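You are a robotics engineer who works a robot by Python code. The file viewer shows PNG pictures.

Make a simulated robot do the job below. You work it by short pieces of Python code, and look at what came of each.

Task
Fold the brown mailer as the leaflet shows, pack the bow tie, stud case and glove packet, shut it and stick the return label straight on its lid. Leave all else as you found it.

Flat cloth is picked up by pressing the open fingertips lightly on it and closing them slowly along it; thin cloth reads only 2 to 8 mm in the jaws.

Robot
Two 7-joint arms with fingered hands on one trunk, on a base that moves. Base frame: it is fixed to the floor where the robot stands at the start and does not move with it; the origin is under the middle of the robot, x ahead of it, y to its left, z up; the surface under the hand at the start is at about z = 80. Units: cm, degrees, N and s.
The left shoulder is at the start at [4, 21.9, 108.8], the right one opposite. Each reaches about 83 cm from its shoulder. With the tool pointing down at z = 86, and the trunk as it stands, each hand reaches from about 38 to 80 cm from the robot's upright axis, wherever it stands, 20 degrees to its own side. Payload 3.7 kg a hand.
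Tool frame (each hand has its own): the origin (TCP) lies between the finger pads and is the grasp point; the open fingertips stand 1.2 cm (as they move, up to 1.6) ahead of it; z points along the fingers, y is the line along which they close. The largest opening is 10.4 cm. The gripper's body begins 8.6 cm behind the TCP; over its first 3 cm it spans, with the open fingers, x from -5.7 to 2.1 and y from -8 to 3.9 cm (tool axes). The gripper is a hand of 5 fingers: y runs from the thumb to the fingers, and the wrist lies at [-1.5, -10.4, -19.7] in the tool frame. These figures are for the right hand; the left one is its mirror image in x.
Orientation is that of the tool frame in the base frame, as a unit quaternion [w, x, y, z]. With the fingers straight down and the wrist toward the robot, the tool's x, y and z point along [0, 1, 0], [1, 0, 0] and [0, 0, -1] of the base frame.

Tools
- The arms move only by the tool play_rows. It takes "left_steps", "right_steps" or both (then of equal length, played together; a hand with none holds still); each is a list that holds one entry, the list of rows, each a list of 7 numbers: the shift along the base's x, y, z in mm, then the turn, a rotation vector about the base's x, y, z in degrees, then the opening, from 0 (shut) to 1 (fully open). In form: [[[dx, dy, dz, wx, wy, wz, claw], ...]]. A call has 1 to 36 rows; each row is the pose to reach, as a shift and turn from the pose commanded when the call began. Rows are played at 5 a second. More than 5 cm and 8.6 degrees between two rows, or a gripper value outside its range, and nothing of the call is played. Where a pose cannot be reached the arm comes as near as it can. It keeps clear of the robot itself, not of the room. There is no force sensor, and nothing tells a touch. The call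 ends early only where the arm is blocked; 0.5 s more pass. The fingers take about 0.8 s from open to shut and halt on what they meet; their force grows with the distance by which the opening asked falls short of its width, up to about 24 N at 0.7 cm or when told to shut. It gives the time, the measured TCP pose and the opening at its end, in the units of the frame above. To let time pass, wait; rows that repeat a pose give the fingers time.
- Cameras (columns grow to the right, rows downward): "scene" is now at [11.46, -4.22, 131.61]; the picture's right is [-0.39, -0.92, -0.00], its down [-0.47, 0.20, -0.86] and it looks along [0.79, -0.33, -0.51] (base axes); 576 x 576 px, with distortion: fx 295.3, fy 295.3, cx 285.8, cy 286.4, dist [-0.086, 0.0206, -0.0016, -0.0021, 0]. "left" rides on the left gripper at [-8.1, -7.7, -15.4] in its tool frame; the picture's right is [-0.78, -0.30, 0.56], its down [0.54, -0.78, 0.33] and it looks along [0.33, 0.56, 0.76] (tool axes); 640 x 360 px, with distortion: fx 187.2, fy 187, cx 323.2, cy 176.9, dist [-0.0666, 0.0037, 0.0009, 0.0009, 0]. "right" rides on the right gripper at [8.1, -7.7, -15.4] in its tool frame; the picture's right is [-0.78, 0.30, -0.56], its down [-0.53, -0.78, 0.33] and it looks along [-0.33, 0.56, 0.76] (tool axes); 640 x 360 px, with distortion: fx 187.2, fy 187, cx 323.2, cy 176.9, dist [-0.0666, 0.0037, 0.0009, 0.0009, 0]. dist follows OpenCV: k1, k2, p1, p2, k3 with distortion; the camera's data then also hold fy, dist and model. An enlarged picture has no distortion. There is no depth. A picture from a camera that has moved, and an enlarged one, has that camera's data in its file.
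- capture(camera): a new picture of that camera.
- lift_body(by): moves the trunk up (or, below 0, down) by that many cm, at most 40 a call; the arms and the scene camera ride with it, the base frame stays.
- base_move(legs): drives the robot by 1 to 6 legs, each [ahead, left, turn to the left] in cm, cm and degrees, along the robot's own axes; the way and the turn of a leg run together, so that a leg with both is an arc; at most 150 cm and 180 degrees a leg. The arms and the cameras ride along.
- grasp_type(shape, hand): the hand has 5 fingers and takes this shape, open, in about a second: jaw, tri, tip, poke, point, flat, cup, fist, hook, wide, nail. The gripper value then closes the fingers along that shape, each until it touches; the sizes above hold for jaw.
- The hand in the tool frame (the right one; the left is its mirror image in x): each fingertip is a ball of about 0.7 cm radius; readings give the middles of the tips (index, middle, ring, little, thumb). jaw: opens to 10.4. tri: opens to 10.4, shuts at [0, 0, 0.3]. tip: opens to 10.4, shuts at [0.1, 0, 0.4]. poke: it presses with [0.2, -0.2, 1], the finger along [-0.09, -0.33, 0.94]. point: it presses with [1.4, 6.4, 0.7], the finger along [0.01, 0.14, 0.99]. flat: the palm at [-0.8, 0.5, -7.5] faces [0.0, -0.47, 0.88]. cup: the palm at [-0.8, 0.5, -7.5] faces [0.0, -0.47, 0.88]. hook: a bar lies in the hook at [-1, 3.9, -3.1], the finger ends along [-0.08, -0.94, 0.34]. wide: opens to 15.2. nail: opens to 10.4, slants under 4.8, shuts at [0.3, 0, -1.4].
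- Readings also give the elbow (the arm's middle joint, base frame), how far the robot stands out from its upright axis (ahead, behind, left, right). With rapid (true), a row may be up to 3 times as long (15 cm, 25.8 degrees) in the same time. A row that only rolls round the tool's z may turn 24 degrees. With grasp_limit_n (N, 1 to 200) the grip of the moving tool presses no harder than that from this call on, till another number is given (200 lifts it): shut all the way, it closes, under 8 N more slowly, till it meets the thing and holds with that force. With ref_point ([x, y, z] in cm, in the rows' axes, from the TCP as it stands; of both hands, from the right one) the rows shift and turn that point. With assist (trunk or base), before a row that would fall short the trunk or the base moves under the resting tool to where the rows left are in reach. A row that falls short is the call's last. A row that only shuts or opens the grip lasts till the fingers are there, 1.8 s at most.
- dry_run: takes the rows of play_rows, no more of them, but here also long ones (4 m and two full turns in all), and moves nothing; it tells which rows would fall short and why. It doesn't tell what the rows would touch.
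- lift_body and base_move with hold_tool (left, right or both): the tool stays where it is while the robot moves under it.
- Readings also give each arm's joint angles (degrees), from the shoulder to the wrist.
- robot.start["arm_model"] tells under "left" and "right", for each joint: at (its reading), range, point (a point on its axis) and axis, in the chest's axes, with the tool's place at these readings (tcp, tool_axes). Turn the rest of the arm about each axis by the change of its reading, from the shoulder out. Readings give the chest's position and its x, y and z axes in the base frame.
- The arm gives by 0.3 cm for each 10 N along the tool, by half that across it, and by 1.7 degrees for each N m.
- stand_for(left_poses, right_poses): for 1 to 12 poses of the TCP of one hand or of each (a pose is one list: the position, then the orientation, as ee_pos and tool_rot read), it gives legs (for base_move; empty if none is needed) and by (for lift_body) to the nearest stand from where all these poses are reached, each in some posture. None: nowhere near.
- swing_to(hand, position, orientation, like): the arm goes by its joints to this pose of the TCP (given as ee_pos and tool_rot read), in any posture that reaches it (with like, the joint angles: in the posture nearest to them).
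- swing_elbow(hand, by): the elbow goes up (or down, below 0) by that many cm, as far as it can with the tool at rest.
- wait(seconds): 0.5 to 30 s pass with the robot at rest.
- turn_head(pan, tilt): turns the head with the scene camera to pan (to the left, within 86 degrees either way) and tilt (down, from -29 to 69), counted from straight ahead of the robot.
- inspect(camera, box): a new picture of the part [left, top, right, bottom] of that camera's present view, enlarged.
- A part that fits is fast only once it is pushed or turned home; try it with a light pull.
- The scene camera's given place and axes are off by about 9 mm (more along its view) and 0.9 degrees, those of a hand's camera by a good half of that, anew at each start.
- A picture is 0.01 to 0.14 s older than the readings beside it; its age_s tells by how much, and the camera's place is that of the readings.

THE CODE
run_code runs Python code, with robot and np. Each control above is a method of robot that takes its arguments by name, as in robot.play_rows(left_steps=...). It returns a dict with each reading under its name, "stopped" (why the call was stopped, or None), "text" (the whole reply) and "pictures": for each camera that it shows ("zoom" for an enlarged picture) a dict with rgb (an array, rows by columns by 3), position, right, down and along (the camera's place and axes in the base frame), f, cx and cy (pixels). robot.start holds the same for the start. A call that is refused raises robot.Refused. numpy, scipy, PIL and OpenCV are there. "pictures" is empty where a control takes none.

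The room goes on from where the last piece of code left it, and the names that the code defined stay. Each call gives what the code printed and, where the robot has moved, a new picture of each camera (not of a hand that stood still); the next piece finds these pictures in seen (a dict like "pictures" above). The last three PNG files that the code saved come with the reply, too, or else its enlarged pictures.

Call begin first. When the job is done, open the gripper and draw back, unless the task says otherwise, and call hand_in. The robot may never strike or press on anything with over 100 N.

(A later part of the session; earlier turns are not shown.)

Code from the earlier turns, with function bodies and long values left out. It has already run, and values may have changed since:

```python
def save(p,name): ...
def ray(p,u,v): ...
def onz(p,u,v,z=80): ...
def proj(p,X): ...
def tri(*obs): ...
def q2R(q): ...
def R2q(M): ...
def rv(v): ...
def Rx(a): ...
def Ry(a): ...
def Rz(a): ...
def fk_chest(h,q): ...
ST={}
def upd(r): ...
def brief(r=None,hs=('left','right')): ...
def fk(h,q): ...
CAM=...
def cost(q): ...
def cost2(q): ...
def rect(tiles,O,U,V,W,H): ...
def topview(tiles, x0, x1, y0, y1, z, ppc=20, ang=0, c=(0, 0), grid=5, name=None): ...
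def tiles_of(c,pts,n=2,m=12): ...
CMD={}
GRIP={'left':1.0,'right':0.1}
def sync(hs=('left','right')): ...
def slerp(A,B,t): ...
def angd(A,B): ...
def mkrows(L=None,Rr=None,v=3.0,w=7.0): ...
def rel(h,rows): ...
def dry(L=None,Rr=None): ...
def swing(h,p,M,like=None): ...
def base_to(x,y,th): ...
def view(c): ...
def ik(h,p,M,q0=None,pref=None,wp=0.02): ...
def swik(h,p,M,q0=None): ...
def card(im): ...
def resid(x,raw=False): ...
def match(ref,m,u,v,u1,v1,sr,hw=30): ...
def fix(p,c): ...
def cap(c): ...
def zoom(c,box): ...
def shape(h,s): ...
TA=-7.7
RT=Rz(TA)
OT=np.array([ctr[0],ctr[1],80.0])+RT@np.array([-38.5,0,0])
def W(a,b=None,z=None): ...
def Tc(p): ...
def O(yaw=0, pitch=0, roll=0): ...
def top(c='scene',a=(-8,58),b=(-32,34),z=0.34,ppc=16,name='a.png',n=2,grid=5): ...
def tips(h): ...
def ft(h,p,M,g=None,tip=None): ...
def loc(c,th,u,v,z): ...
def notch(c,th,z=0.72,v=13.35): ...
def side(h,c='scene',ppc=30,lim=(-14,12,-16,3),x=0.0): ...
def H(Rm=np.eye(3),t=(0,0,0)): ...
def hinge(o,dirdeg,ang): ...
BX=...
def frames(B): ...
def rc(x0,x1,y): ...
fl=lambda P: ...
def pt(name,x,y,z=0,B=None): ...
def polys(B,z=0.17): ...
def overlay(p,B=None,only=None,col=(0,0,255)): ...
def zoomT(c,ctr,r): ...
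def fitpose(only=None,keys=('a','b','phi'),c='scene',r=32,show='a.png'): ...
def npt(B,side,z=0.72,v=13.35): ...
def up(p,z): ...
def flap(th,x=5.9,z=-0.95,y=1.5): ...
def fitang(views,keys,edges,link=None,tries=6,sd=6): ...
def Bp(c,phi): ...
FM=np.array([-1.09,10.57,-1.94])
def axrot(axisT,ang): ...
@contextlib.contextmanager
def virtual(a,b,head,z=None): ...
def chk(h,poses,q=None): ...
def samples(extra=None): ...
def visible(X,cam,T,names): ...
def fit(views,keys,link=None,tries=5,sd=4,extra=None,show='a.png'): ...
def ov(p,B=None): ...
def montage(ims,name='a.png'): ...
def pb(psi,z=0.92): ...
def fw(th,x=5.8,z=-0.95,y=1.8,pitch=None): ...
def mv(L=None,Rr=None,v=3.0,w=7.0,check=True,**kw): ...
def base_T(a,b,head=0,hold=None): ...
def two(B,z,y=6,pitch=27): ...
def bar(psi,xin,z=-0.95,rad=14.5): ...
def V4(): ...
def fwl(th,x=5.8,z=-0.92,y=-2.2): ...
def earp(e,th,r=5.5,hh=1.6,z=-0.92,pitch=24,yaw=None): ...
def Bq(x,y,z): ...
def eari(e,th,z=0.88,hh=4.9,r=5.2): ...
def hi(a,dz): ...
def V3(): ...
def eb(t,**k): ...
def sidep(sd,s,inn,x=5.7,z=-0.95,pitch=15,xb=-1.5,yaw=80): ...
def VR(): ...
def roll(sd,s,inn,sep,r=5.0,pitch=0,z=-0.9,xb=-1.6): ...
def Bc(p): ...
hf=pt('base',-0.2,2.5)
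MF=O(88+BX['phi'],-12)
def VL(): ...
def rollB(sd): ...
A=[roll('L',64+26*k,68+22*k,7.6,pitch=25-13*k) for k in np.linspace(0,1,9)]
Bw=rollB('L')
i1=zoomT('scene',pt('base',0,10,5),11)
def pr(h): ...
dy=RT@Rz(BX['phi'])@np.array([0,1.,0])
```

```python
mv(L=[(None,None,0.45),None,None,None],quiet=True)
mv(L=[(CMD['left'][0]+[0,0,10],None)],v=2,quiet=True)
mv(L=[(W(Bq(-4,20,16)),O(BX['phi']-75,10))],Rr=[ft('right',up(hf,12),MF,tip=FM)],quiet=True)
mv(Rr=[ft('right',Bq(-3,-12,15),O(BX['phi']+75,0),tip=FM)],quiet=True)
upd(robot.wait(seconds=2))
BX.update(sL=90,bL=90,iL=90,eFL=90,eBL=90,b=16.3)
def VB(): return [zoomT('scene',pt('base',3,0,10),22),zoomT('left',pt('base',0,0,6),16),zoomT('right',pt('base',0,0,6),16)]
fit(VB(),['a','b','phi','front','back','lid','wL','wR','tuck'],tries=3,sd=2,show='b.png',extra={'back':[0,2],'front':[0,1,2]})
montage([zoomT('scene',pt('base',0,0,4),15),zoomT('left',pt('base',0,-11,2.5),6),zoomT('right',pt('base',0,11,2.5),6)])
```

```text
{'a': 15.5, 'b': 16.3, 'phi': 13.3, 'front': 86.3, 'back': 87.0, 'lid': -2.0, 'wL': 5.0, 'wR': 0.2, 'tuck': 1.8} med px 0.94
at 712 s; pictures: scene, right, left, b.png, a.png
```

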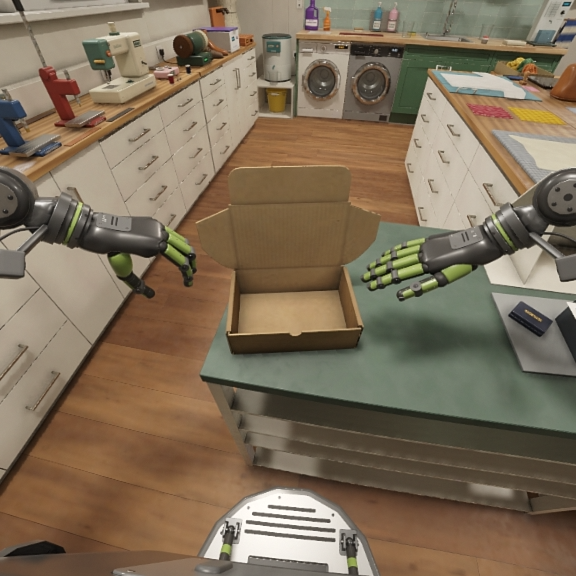

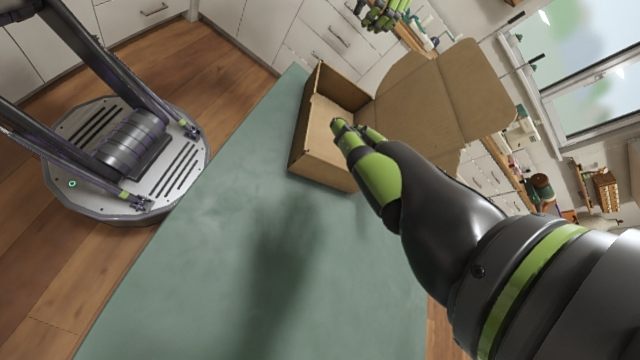

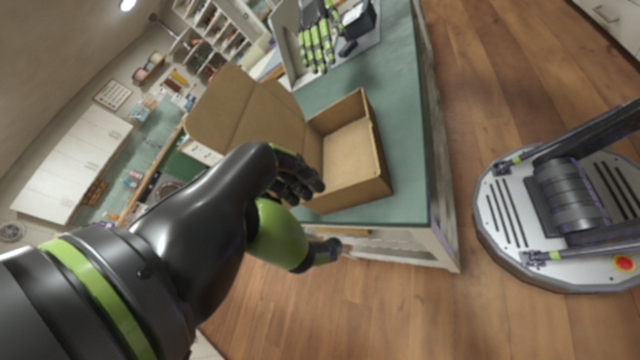

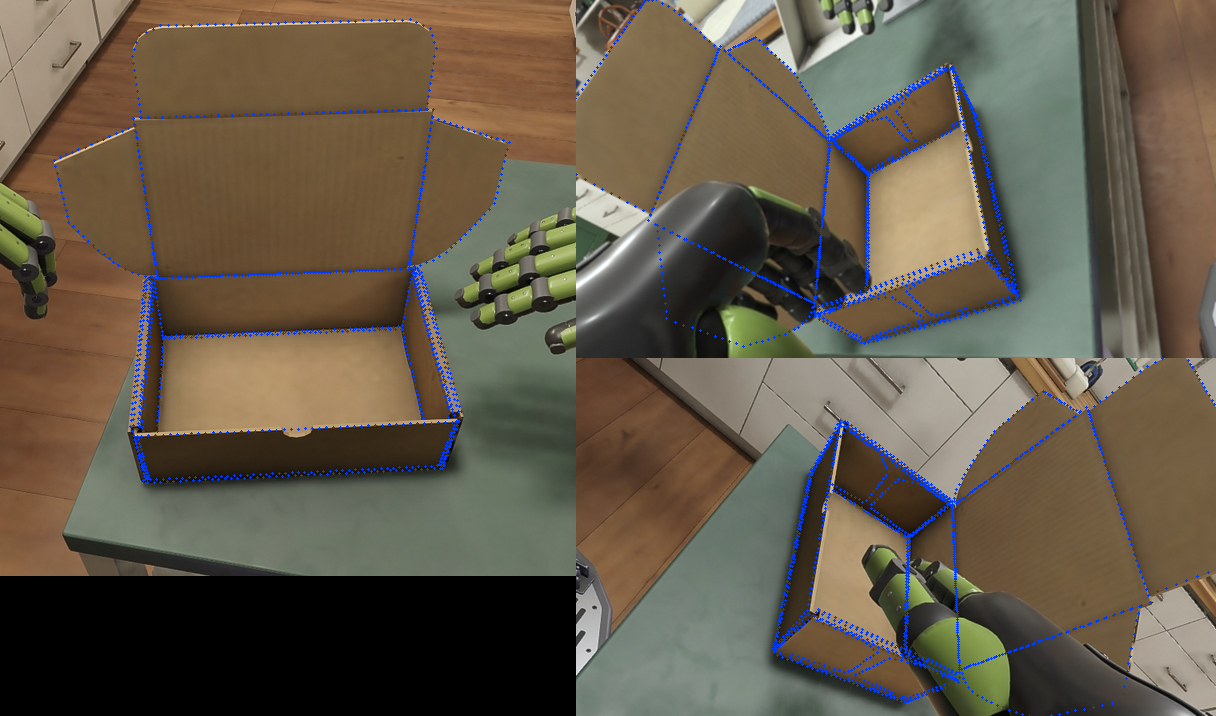

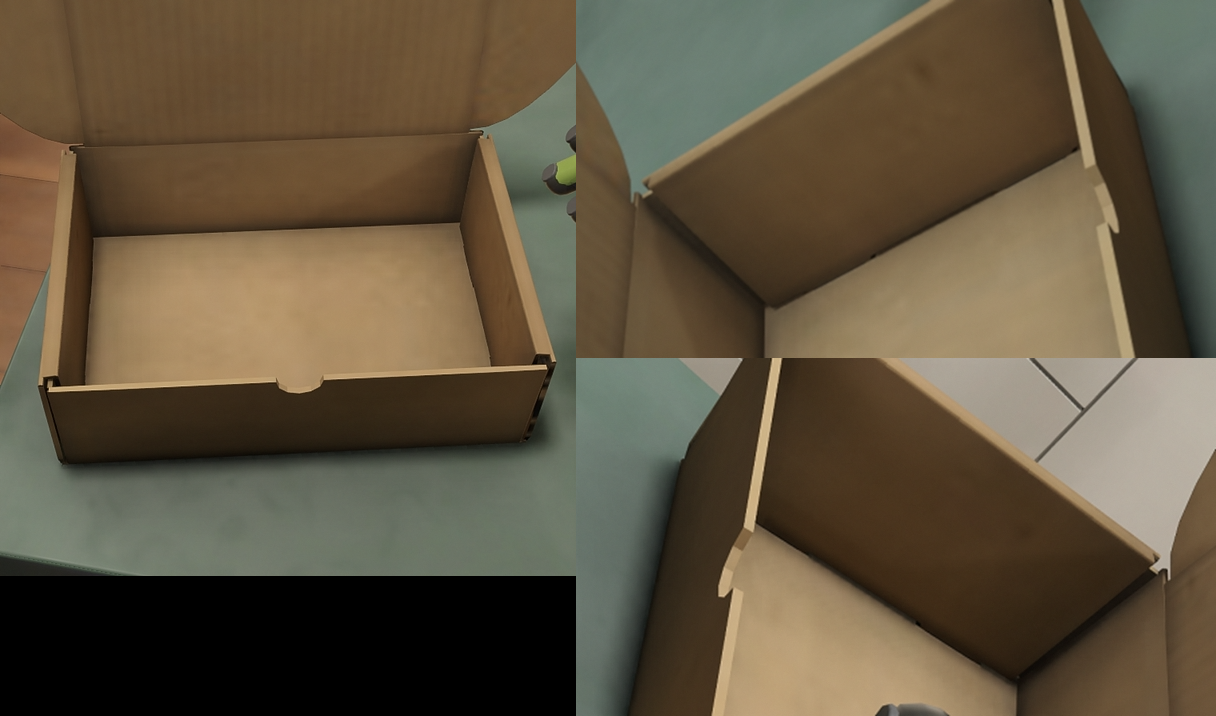

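```python
shape('right','jaw');upd(robot.wait(seconds=0.5))
def wallgrip(B,z,g,sd='R',x=-1.3):
    k=-1 if sd=='R' else 1;p=pt('base',x,k*11.55,0,B);return (W(up(p,z)),O(B['phi']-k*90,0),g)
mv(Rr=[wallgrip(BX,13,0.35),None,None,wallgrip(BX,4.6,0.35)],v=2,quiet=True)
mv(Rr=[wallgrip(BX,4.6,0.0)]+[None]*5,grasp_limit_n=10);
B2=dict(BX,a=15,b=2,phi=0)
mv(Rr=[wallgrip(B2,4.65,0.0)],v=1.0,w=2)
mv(Rr=[wallgrip(B2,4.65,0.4),None,None,None,wallgrip(B2,14,0.4)],v=2,quiet=True,grasp_limit_n=200)
mv(Rr=[(W(8,-22,18),O(50,10))],L=[(W(4,26,18),O(-50,10))],quiet=True)
BX.update(B2);fit(VB(),['a','b','phi','front','back','lid'],tries=4,sd=2,extra={'back':[0,2],'front':[0,1,2]})
```

```text
right jaw 9.94 [[0.68, 6.01, 0.13], [-1.07, 5.9, 0.43], [-2.74, 6.18, 0.07], [-4.56, 5.94, -2.12], [0.96, -5.29, 0.32]]
r at [57.84  0.69 84.57] err [-0.19 -0.08 -0.03] rot 0.3 gap 0.52 q [ 70  35 -70  85 103 -74 -55]
r at [ 52.68 -13.13  84.69] err [-0.22 -0.15  0.04] rot 0.2 gap 0.3 q [ 64  61 -66 100 107 -69 -54]
{'a': 16.0, 'b': 1.5, 'phi': -3.9, 'front': 86.4, 'back': 85.7, 'lid': -0.1} med px 0.88
at 728 s; pictures: scene, right, left, a.png
```

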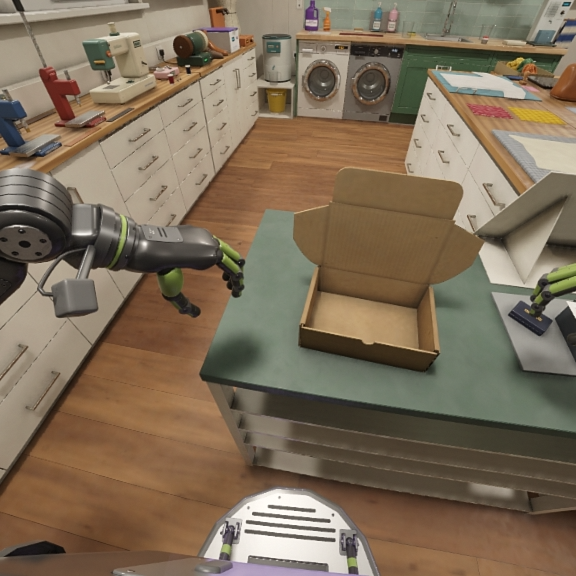

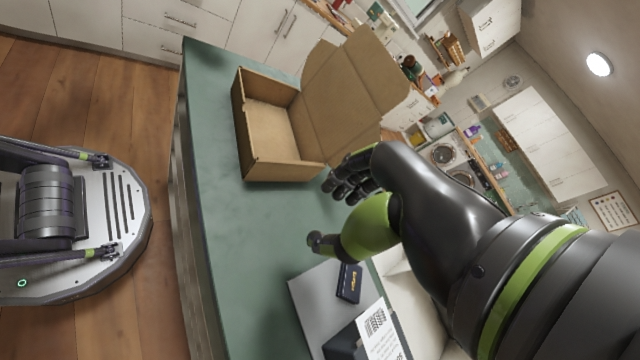

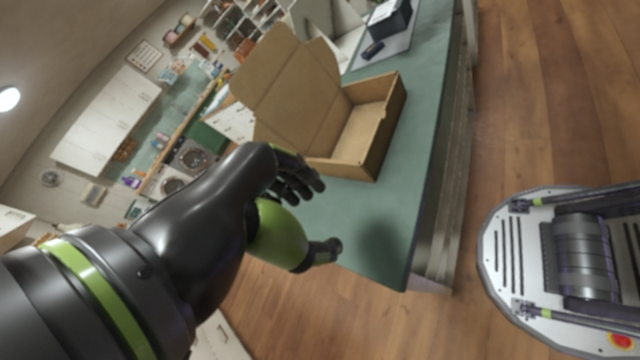

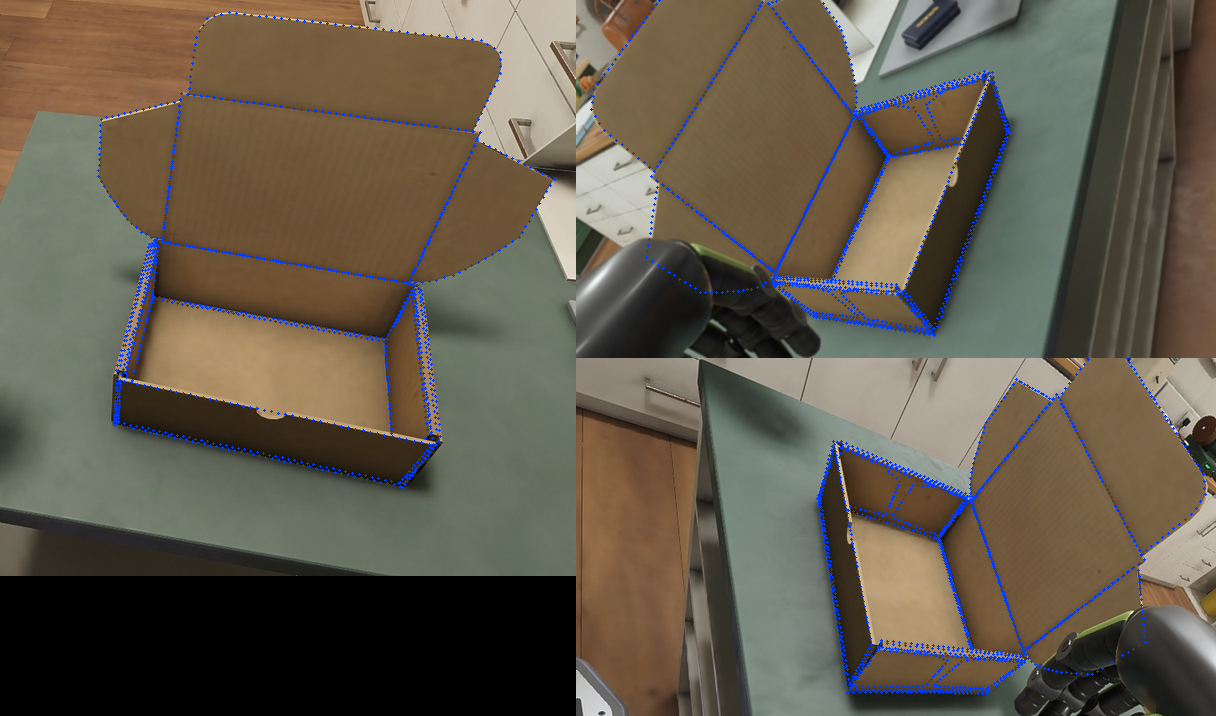

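```python
upd(robot.lift_body(by=4));sync()
base_T(-36,-27,0);upd(robot.turn_head(pan=-15,tilt=48));print(ST['stands out'])
mv(Rr=[(W(6,-66,22),O(20,0),1.0)],L=[(W(2,-16,24),O(-50,10))],quiet=True)
top(a=(6,36),b=(-74,-24),z=0.5,ppc=28,name='a.png',n=3,grid=2);
montage([zoomT('scene',[20,-45,4],14),zoomT('right',[20,-58,2],14),zoomT('left',[21,-42,4],11)],'b.png')
```

```text
base None [-35.72 -26.38] 0.4
[44.0, 35.8, 55.5, 59.9]
at 738 s; pictures: scene, right, left, a.png, b.png
```

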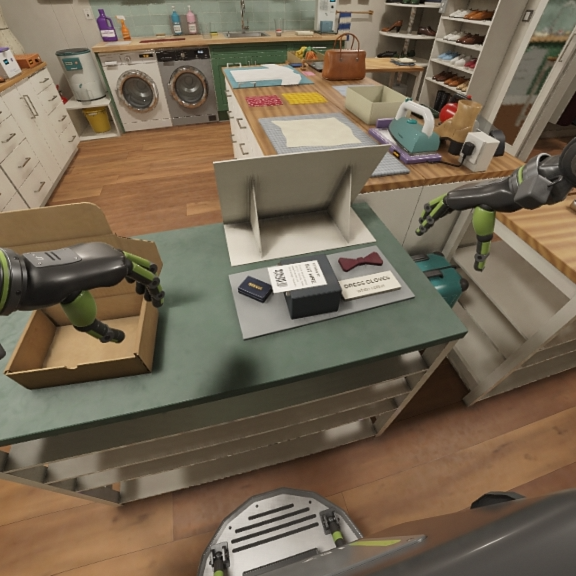

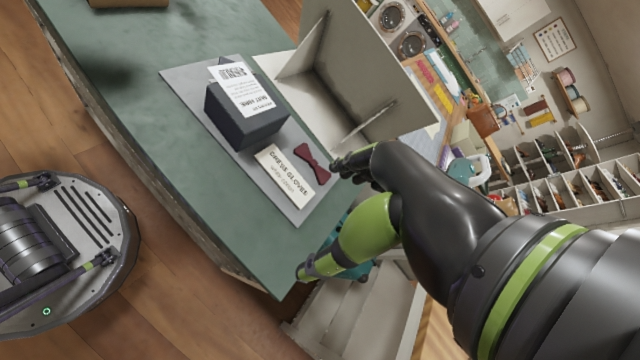

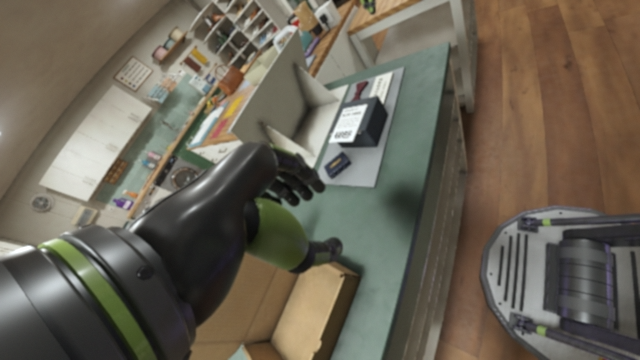

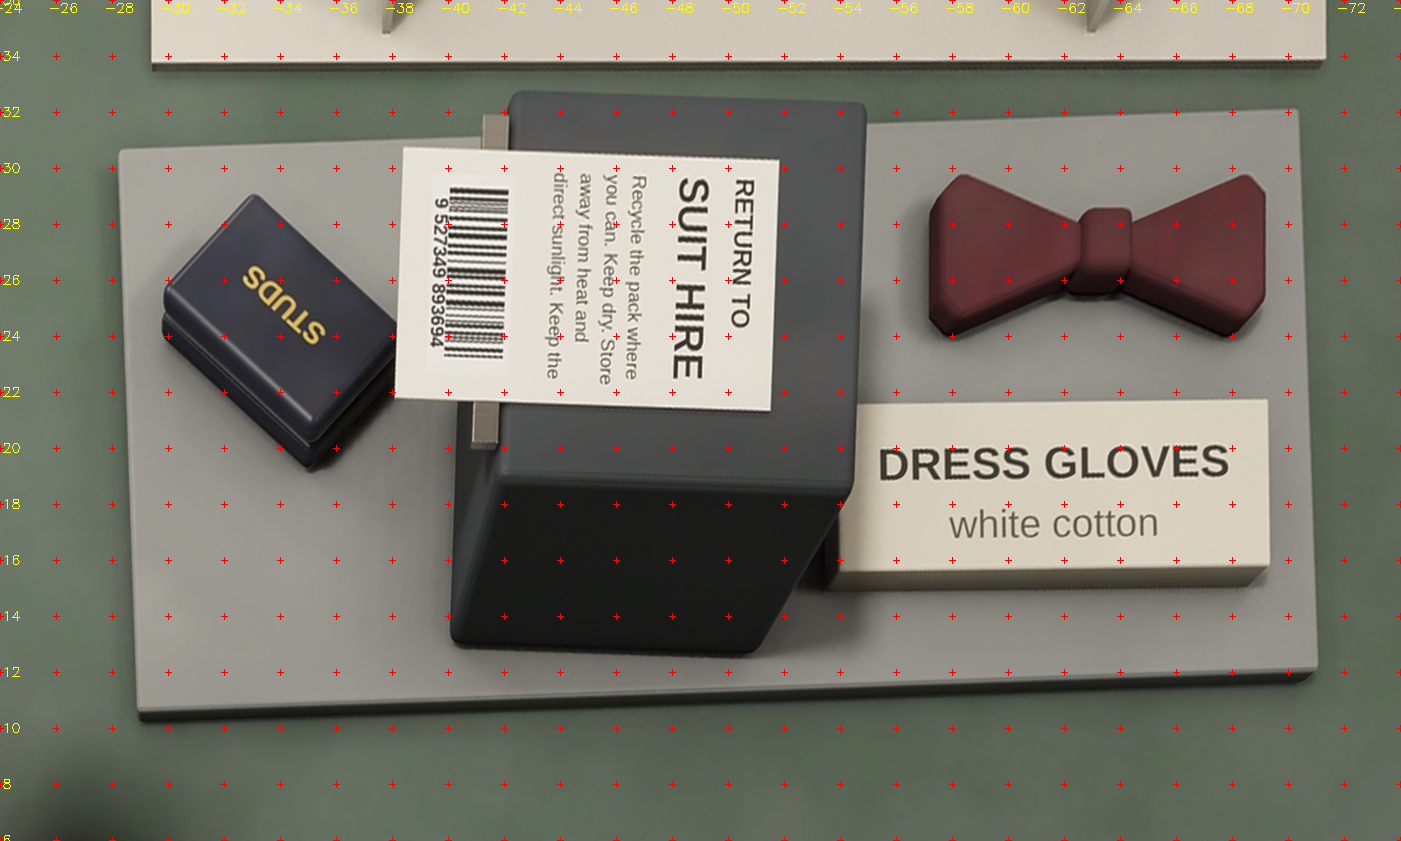

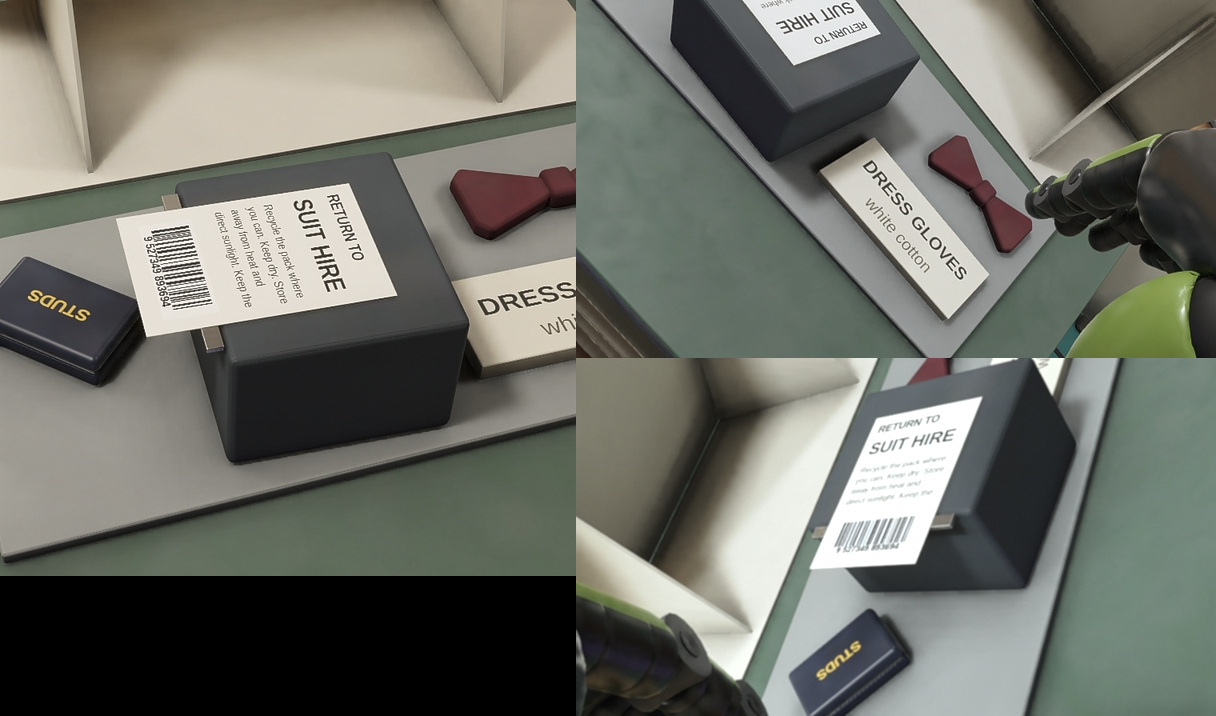

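```python
zs,zr,zl=zoomT('scene',[20,-45,4],14),zoomT('right',[20,-58,2],14),zoomT('left',[21,-42,4],11)
Sc=cap('scene')
def sp(a,b,z=0.5): u,v=proj(Sc,W(a,b,z))[0];return (Sc,u,v)
def T3(*o): X,e=tri(*o);return Tc(X),e
print('label');LAB=[]
for s_,l_ in [((117,218),(233,211)),((349,183),(301,50)),((397,294),(406,39)),((147,336),(341,209))]:
    X,e=T3((zs,*s_),(zl,*l_));LAB.append(X);print(X,e)
print('packet')
for s_,r_ in [((21.72,-69.28),(413,274)),((15.85,-69.35),(373,319)),((15.6,-53.95),(242,175))]: print(T3(sp(*s_),(zr,*r_)))
print(Tc(onz(zr,292,138,81.4)))
print('knot',T3(sp(27.4,-63.45),(zr,403,191)))
print('tray',T3(sp(10.65,-28.95),(zs,3,555)) if 0 else T3(sp(12.25,-71.0),(seen['right'],298,227)))
print('studs text',T3((zs,59,305),(zl,262,303)))
topview(tiles_of('right',[W(x,y,1.5) for x in (10,32) for y in (-72,-50)],2),10,32,-72,-50,81.5,26,ang=TA,c=OT[:2],grid=2,name='a.png');
topview(tiles_of('left',[W(x,y,2.5) for x in (16,32) for y in (-42,-26)],1),16,32,-42,-26,82.6,30,ang=TA,c=OT[:2],grid=2,name='b.png');
```

```text
label
[ 22.54 -37.07   8.5 ] [0.06, 0.06]
[ 20.95 -47.91   9.74] [0.12, 0.12]
[ 14.45 -48.1    8.62] [0.01, 0.01]
[ 15.02 -36.81   8.25] [0.06, 0.06]
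packet
(array([ 20.63, -68.27,   1.85]), [0.06, 0.06])
(array([ 15.04, -68.49,   1.64]), [0.04, 0.04])
(array([ 14.7 , -53.48,   1.52]), [0.12, 0.12])
[ 20.31 -53.03   1.4 ]
knot (array([ 25.43, -62.22,   2.36]), [0.12, 0.12])
tray (array([ 12.39, -70.93,   0.55]), [0.16, 0.16])
studs text (array([ 22.82, -33.93,   3.02]), [0.06, 0.06])
at 740 s; pictures: a.png, b.png
```

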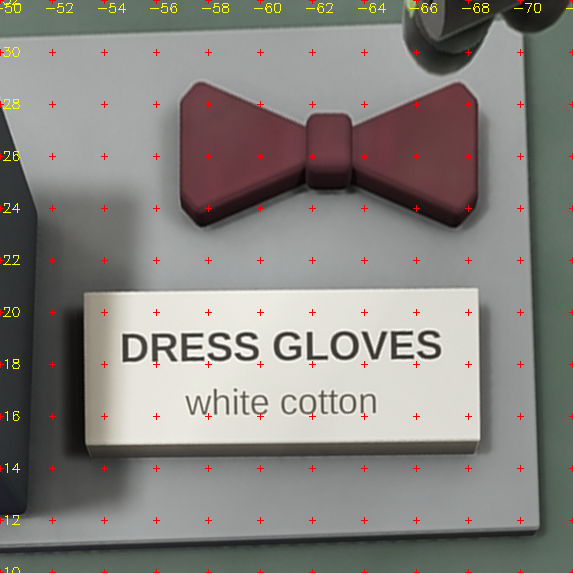

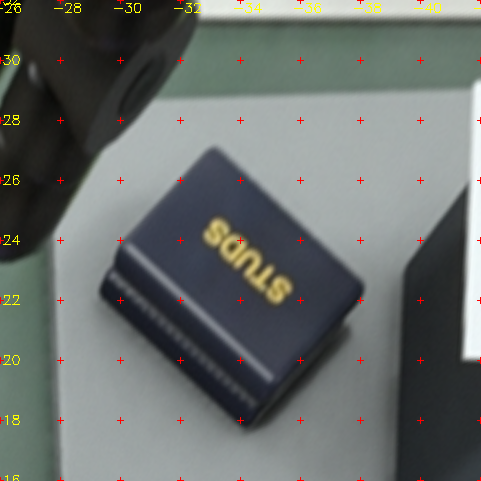

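```python
mv(L=[(W(0,-2,24),O(-50,10))],Rr=[(W(12,-66,20),O(10,0))],quiet=True)
base_T(-33,-18,0);upd(robot.turn_head(pan=-20,tilt=48))
shape('right','tip');mv(Rr=[(None,None,0.42),None,None,None],quiet=True);print(ST['right_fingertips'],ST['right_finger_gap'])
mv(Rr=[(W(18,-62.5,16),O(0,0)),(W(25.9,-62.6,7),O(0,0))])
Tr=tiles_of('right',[W(x,y,1.5) for x in (20,32) for y in (-70,-55)],1);Ts=tiles_of('scene',[W(x,y,1.5) for x in (20,32) for y in (-70,-55)],1)
montage([topview(T,20,32,-70,-55,81.5,36,ang=TA,c=OT[:2],grid=1) for T in (Tr,Ts)])
```

```text
base None [-33.43 -18.23] 0.2
right tip 9.85 [[-0.07, 5.78, 0.17], [-0.91, -0.45, -4.31], [-2.49, -0.66, -5.36], [-3.67, -0.9, -5.6], [0.01, -5.96, 0.07]]
[[0.06, 2.84, 0.42], [-0.91, -0.41, -4.69], [-2.52, -0.75, -5.44], [-3.6, -0.83, -6.13], [0.05, -3.0, 0.23]] 4.22
r at [ 57.6  -67.52  86.99] err [-0.28 -0.34 -0.01] rot 0.2 gap 4.2 q [ 60  61 -58  74  69 -55  11]
at 752 s; pictures: scene, right, left, a.png
```

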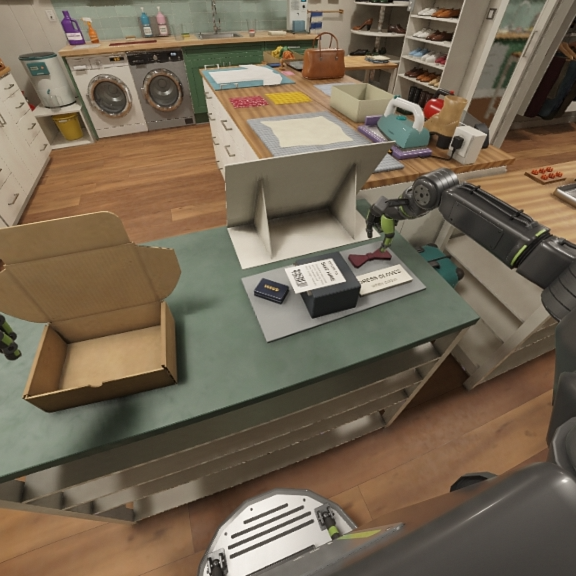

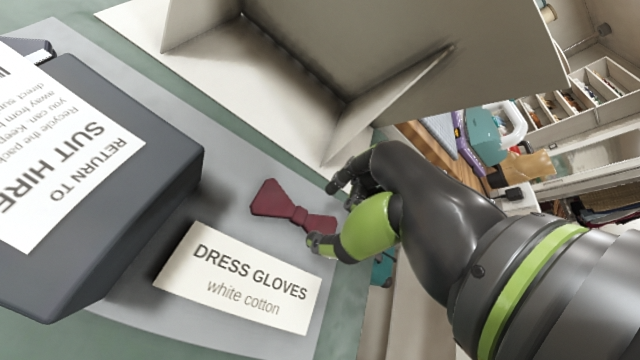

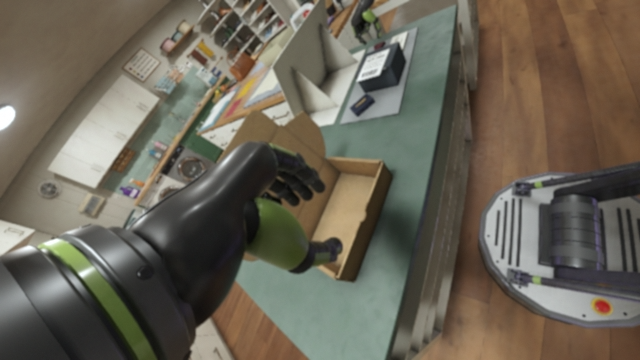

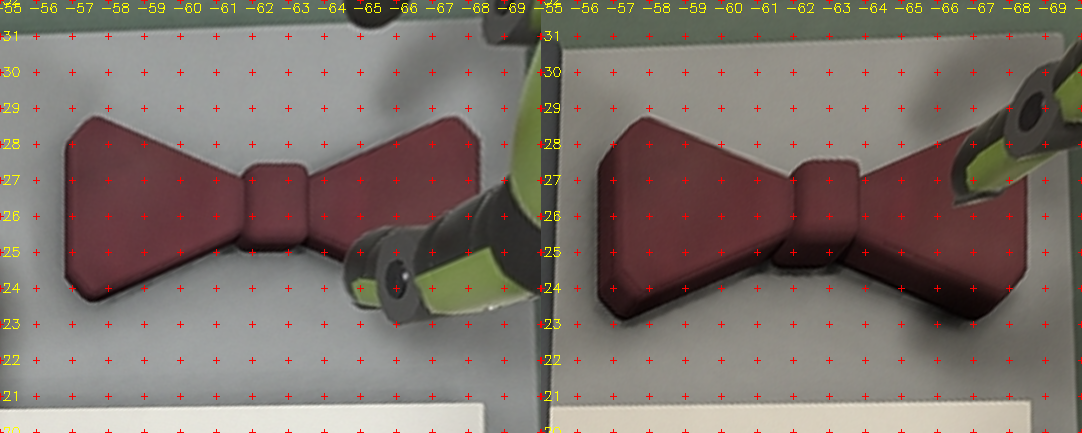

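```python
upd(robot.wait(seconds=0.5));sync(['right'])
mv(Rr=[(W(26.15,-62.5,4),O(0,0)),(W(26.15,-62.5,1.8),O(0,0))],v=1)
mv(Rr=[(None,None,0.0)]+[None]*9,grasp_limit_n=7);print(tips('right')[[0,4]])
mv(Rr=[(W(26.15,-62.5,5),O(0,0))],v=0.8);print(ST['right_finger_gap'])
mv(Rr=[(W(20,-62.5,16),O(0,0))],v=2)
montage([zoomT('scene',[20,-62,14],10),zoomT('right',[20,-62,15],8)])
```

```text
r at [ 58.33 -66.87  83.07] err [0.19 0.25 1.27] rot 1.6 gap 4.32 q [ 57  59 -61  72  67 -47  13]
r at [ 58.34 -66.99  83.1 ] err [0.2  0.13 1.3 ] rot 1.6 gap 0.01 q [ 58  59 -61  71  67 -47  12]
[[ 26.98 -62.21   2.63]
 [ 25.85 -62.37   2.81]]
r at [ 58.18 -66.99  85.16] err [0.04 0.13 0.16] rot 0.4 gap 0.01 q [ 60  60 -60  73  68 -52  13]
0.01
r at [ 52.01 -66.14  96.21] err [-0.03  0.15  0.21] rot 0.4 gap 0.01 q [ 65  73 -55  92  72 -65  18]
at 762 s; pictures: scene, right, a.png
```

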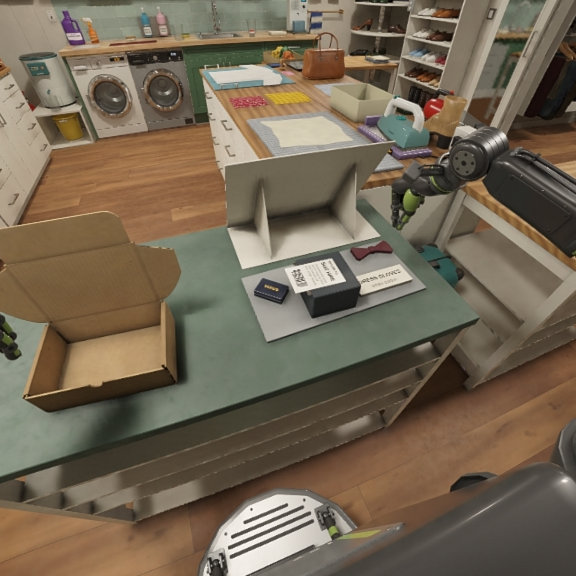

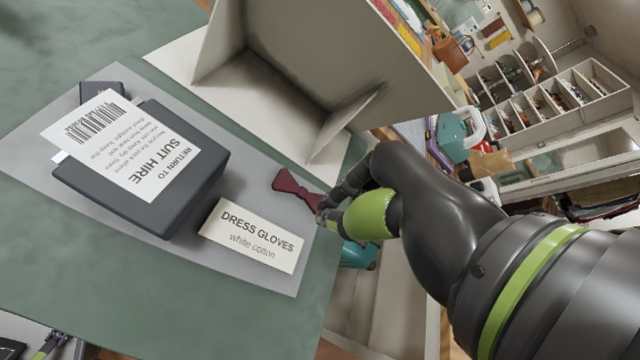

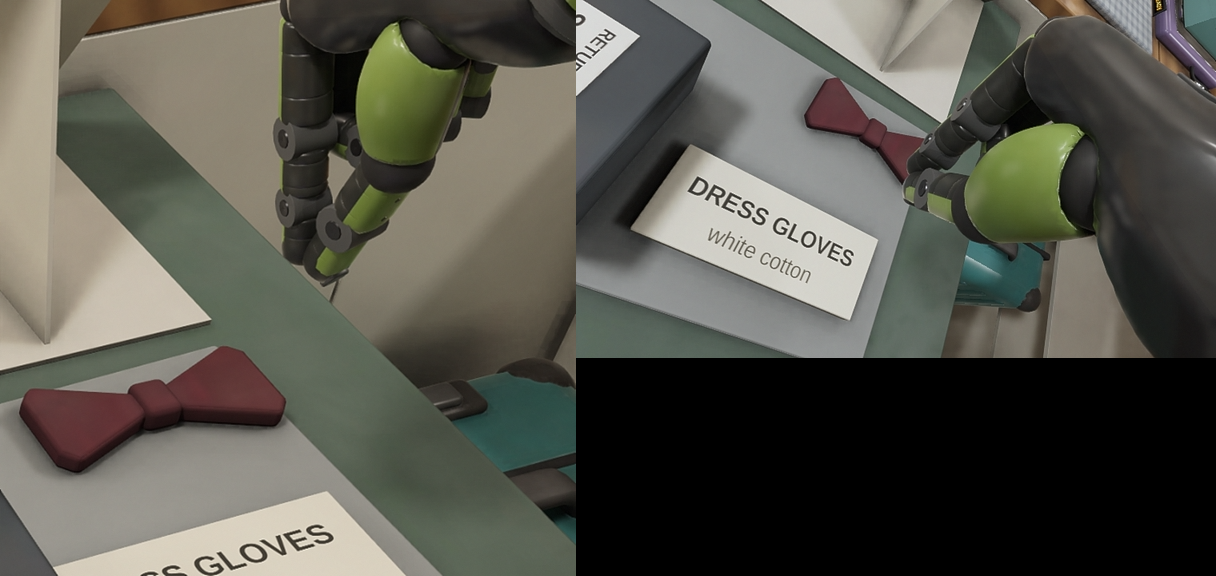

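```python
shape('right','tri');mv(Rr=[(W(24,-62.5,10),O(0,0),0.75),None,None]);print(ST['right_fingertips'])
Tr=tiles_of('right',[W(x,y,1.5) for x in (22,35) for y in (-70,-55)],1);Ts=tiles_of('scene',[W(x,y,1.5) for x in (22,35) for y in (-70,-55)],1)
montage([topview(T,22,35,-70,-55,81.7,36,ang=TA,c=OT[:2],grid=1) for T in (Tr,Ts)])
```

```text
right tri 9.46 [[0.71, 5.21, 0.55], [-0.87, 5.12, 0.4], [-2.52, -0.72, -5.65], [-3.58, -0.81, -6.2], [0.04, -5.8, 0.26]]
r at [ 56.02 -66.62  90.14] err [0.01 0.21 0.14] rot 0.4 gap 8.28 q [ 62  66 -59  82  69 -58  16]
[[0.8, 4.61, 0.44], [-0.89, 4.61, 0.46], [-2.52, -0.72, -5.65], [-3.58, -0.81, -6.2], [0.03, -4.84, 0.46]]
at 766 s; pictures: scene, right, a.png
```

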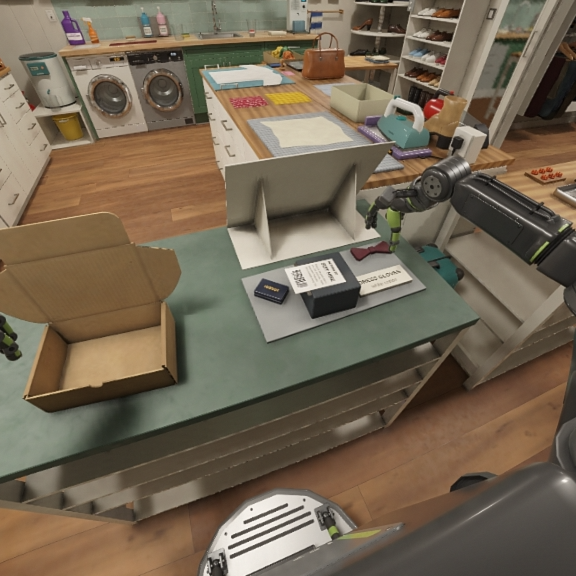

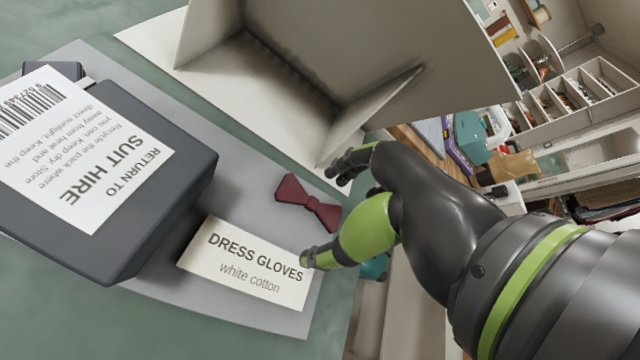

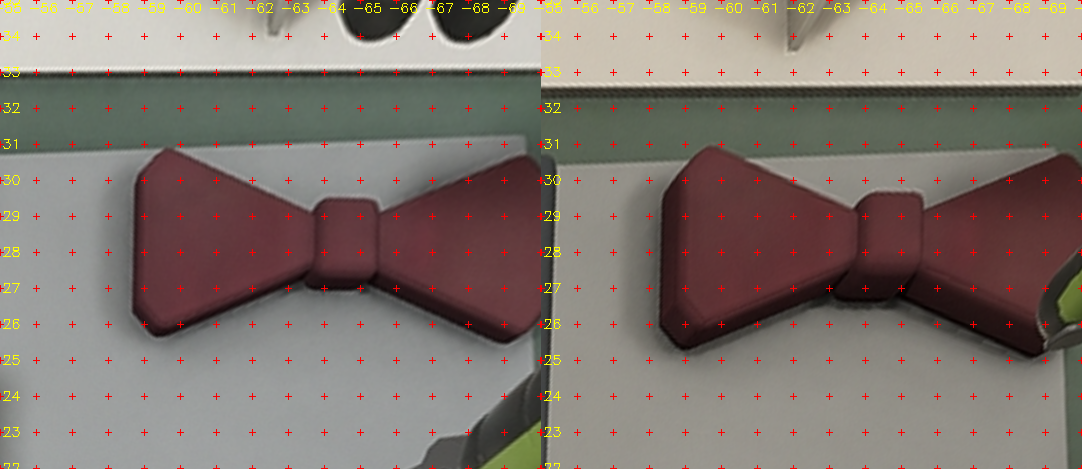

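```python
def errz(h): return (np.array(ST[h+'_ee_pos'])-CMD[h][0])[2]
def descend(h,p,M,z0,z1,step=0.4,lim=0.38):
    for z in list(np.arange(z0,z1,-step))+[z1]:
        a=[(W(p[0],p[1],z),M)];mv(**({'L':a} if h=='left' else {'Rr':a}),quiet=True,check=False)
        if errz(h)>lim: print('blocked at',round(z,2),'err',round(errz(h),2));return False
    return True
Mb=O(-1,0);mv(Rr=[(W(28.25,-64.6,6),Mb,0.63),(W(28.25,-64.6,3.6),Mb,0.63),None],v=1.5)
if descend('right',(28.25,-64.6),Mb,3.1,1.85):
    mv(Rr=[(None,None,0.3)]+[None]*9,grasp_limit_n=7);print(tips('right')[[0,1,4]])
    mv(Rr=[(W(28.25,-64.6,5),Mb)],v=0.8);print(ST['right_finger_gap'])
    mv(Rr=[(W(20,-62.5,16),O(0,0))],v=2)
montage([zoomT('scene',[20,-62,14],10),zoomT('right',[20,-62,15],8)])
```

```text
r at [ 59.89 -69.36  83.82] err [-0.05  0.12  0.22] rot 0.2 gap 6.5 q [ 60  55 -59  62  70 -50   5]
r at [ 59.95 -69.3   82.07] err [0.01 0.18 0.22] rot 0.2 gap 2.98 q [ 58  54 -59  61  70 -48   4]
[[ 30.52 -63.63   1.69]
 [ 30.57 -65.37   1.75]
 [ 25.9  -64.33   1.76]]
r at [ 59.93 -69.3   85.24] err [-0.01  0.18  0.24] rot 0.2 gap 2.96 q [ 61  56 -58  63  69 -52   6]
2.96
r at [ 51.94 -66.15  96.09] err [-0.1   0.14  0.09] rot 0.4 gap 2.96 q [ 66  73 -56  92  73 -66  18]
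at 777 s; pictures: scene, right, a.png
```

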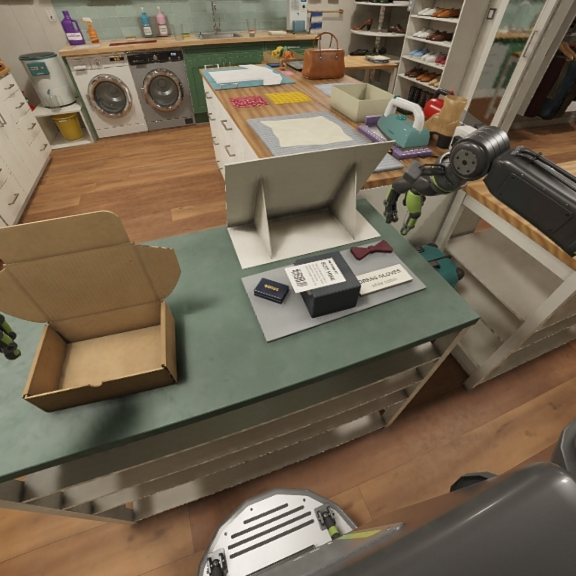

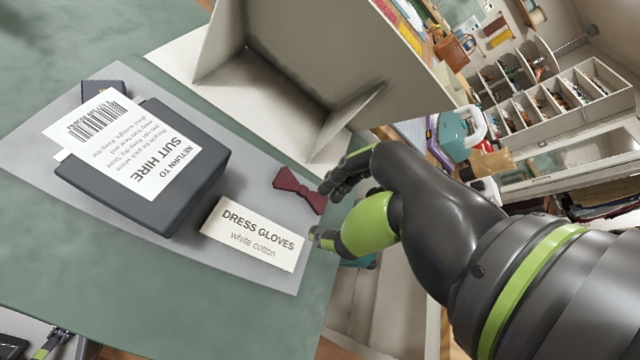

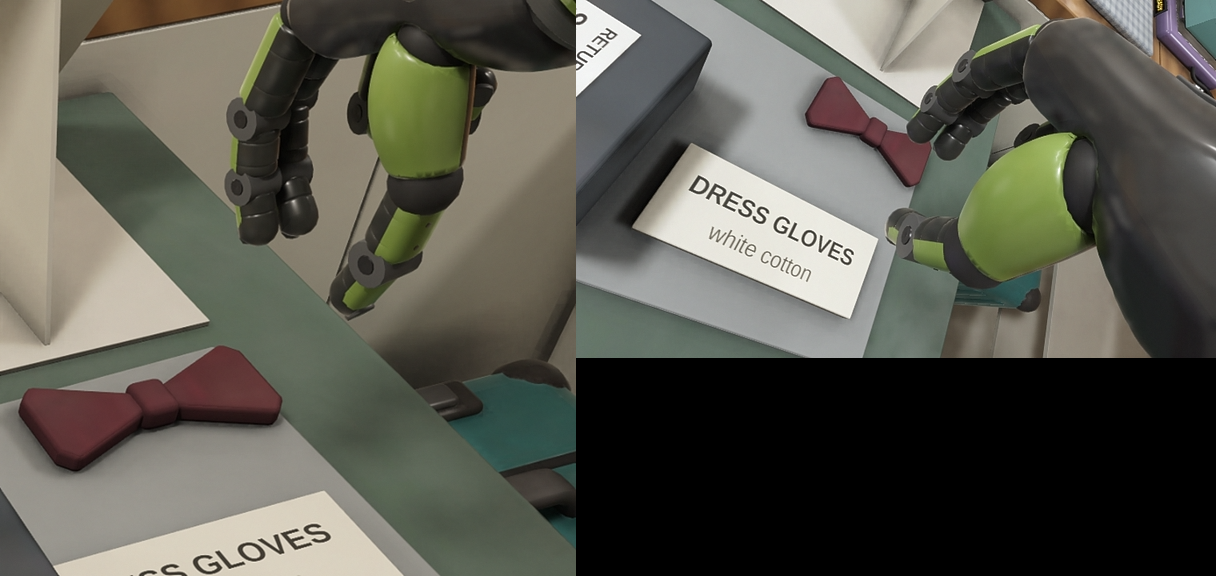

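```python
p_,M_,pts=fk('right',[57,59,-61,72,67,-47,13]);print([Tc(x).round(1) for x in pts],Tc(p_),Tc(p_+M_@CAM['right'][0]))
sync(['right'])
mv(Rr=[(W(28.25,-64.6,7),Mb,0.63),(W(28.25,-64.6,3.6),Mb,0.63),None],v=2)
if descend('right',(28.25,-64.6),Mb,3.1,1.85):
    mv(Rr=[(None,None,0.0)]+[None]*11,grasp_limit_n=7);print(tips('right')[[0,1,4]])
    mv(Rr=[(W(28.25,-64.6,5),Mb)],v=0.8);print(ST['right_finger_gap'])
montage([zoomT('scene',[28,-64,4],10),zoomT('right',[28,-64,4],8)])
```

```text
[array([-29.2, -33.2,  34.1]), array([-29.2, -40.1,  34.2]), array([-25. , -48.2,  31.5]), array([-13.6, -66.3,  25.3]), array([ -4.1, -66.6,  23.9]), array([ 15.5, -63.3,  22.2]), array([ 18.9, -63.2,  17.9])] [ 26.41 -61.56   2.75] [ 18.28 -53.61  18.01]
r at [ 60.06 -69.51  83.64] err [ 0.12 -0.03  0.04] rot 0.4 gap 6.71 q [ 61  55 -60  61  71 -50   4]
r at [ 60.05 -69.56  82.14] err [ 0.11 -0.08  0.29] rot 0.6 gap 2.76 q [ 59  54 -60  60  72 -48   3]
[[ 31.36 -63.77   1.76]
 [ 31.74 -65.62   1.71]
 [ 27.32 -64.63   1.8 ]]
r at [ 60.1  -69.63  85.1 ] err [ 0.16 -0.15  0.1 ] rot 0.7 gap 2.31 q [ 62  56 -59  62  71 -52   4]
2.31
at 787 s; pictures: scene, right, a.png
```

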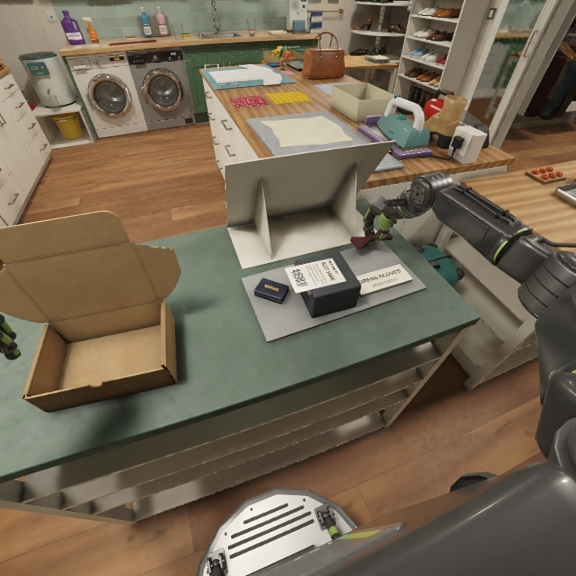

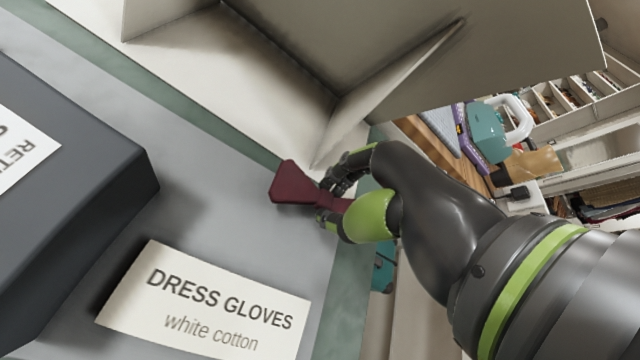

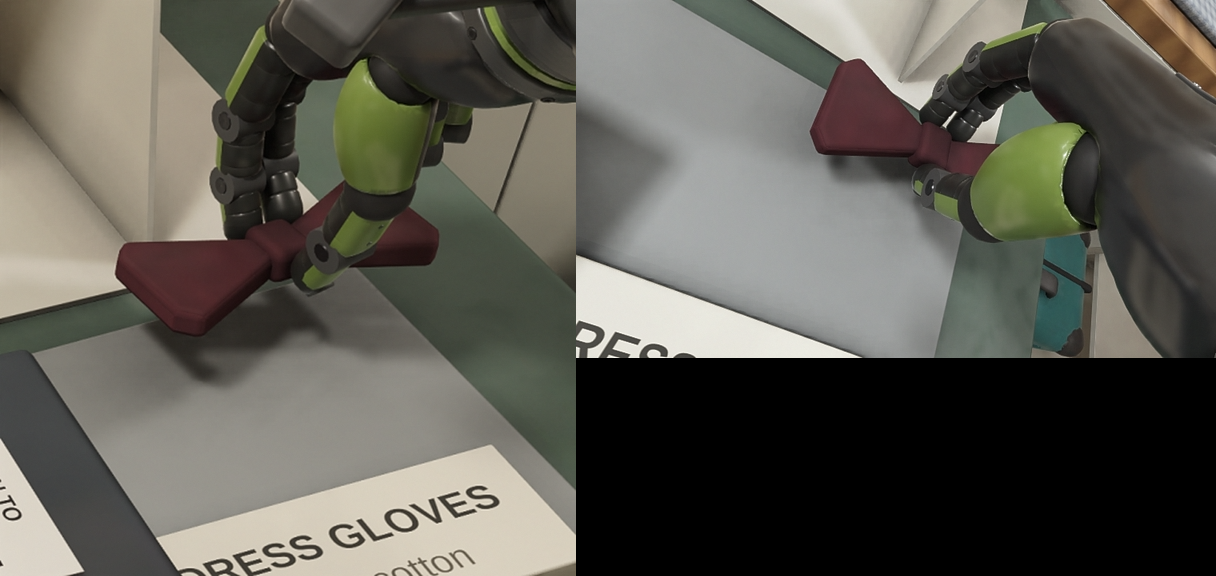

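```python
import inspect as _i
print(BX)
print({h:(Tc(CMD[h][0]).round(2)) for h in CMD}, GRIP)
print({k:v for k,v in ST.items() if k not in ('text','pictures')})
montage([cap('scene'),cap('right'),cap('left')],'m.png')
```

```text
{'a': 15.965589640511082, 'b': 1.4998434663022302, 'phi': -3.8720544073699124, 'front': 86.40023630289848, 'back': 85.68317745642449, 'eFL': 90, 'eFR': 90, 'eBL': 90, 'eBR': 90, 'sL': 90, 'sR': 90, 'bL': 90, 'bR': 90, 'iL': 90, 'iR': 90, 'lid': -0.1438443983259519, 'wL': 5.04508616979181, 'wR': 0.20741003365328795, 'tuck': 1.7667691557311846}
{'left': array([ 2.78,  6.64, 23.56]), 'right': array([ 28.25, -64.6 ,   5.  ])} {'left': 0.45, 'right': 0.0}
{'stopped': None, 'time_s': 786.7, 'left_ee_pos': [44.28, 4.36, 103.86], 'left_tool_rot': [0.083, 0.957, 0.278, 0.024], 'left_finger_gap': 4.65, 'left_shape': 'jaw', 'left_fingertips': [[-0.6, 3.1, 0.39], [1.12, 3.06, 0.37], [2.72, 3.05, -0.01], [4.22, 3.31, -1.2], [-0.01, -3.13, 0.34]], 'left_joint angles': [29.4, 90.9, -13.1, 130.5, 109.2, -55.3, -10.5], 'left_elbow': [17.92, 36.94, 115.28], 'right_ee_pos': [60.1, -69.63, 85.1], 'right_tool_rot': [0.002, 0.757, 0.653, 0.005], 'right_finger_gap': 2.31, 'right_shape': 'tri', 'right_fingertips': [[0.88, 2.82, 0.42], [-0.92, 3.02, 0.24], [-2.38, -0.68, -6.26], [-3.54, -0.75, -6.88], [-0.07, -0.49, 0.26]], 'right_joint angles': [61.7, 56.0, -58.8, 62.2, 71.0, -51.5, 3.9], 'right_elbow': [20.18, -65.32, 105.89], 'trunk travel left (down, up)': [-37.9, 9.3], 'robot x, y, heading': [5.03, -15.27, -7.5], 'stands out': [67.9, 35.8, 60.3, 54.4], 'chest position': [5.41, -15.44, 114.0], 'chest axes': [[0.9916, -0.129, -0.0013], [0.129, 0.9916, 0.0002], [0.0013, -0.0004, 1.0]], 'head pan, tilt': [-20.1, 48.1], "right joints allow a turn about the tool's z of":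 [100.0, -40.0], "left joints allow a turn about the tool's z of": [190.0, -40.0], 'right hand out of reach, approached as far as the arm can': 'row 4 (row 4: the arm is stretched; short by 0.6 cm and 2.0 degrees)', 'left hand out of reach, approached as far as the arm can': 'row 15 (row 15: joint 4 at its end (1 is at the shoulder); short by 2.4 cm and 1.0 degrees)', 'cut short': 'leg 1'}
at 787 s; pictures: m.png
```

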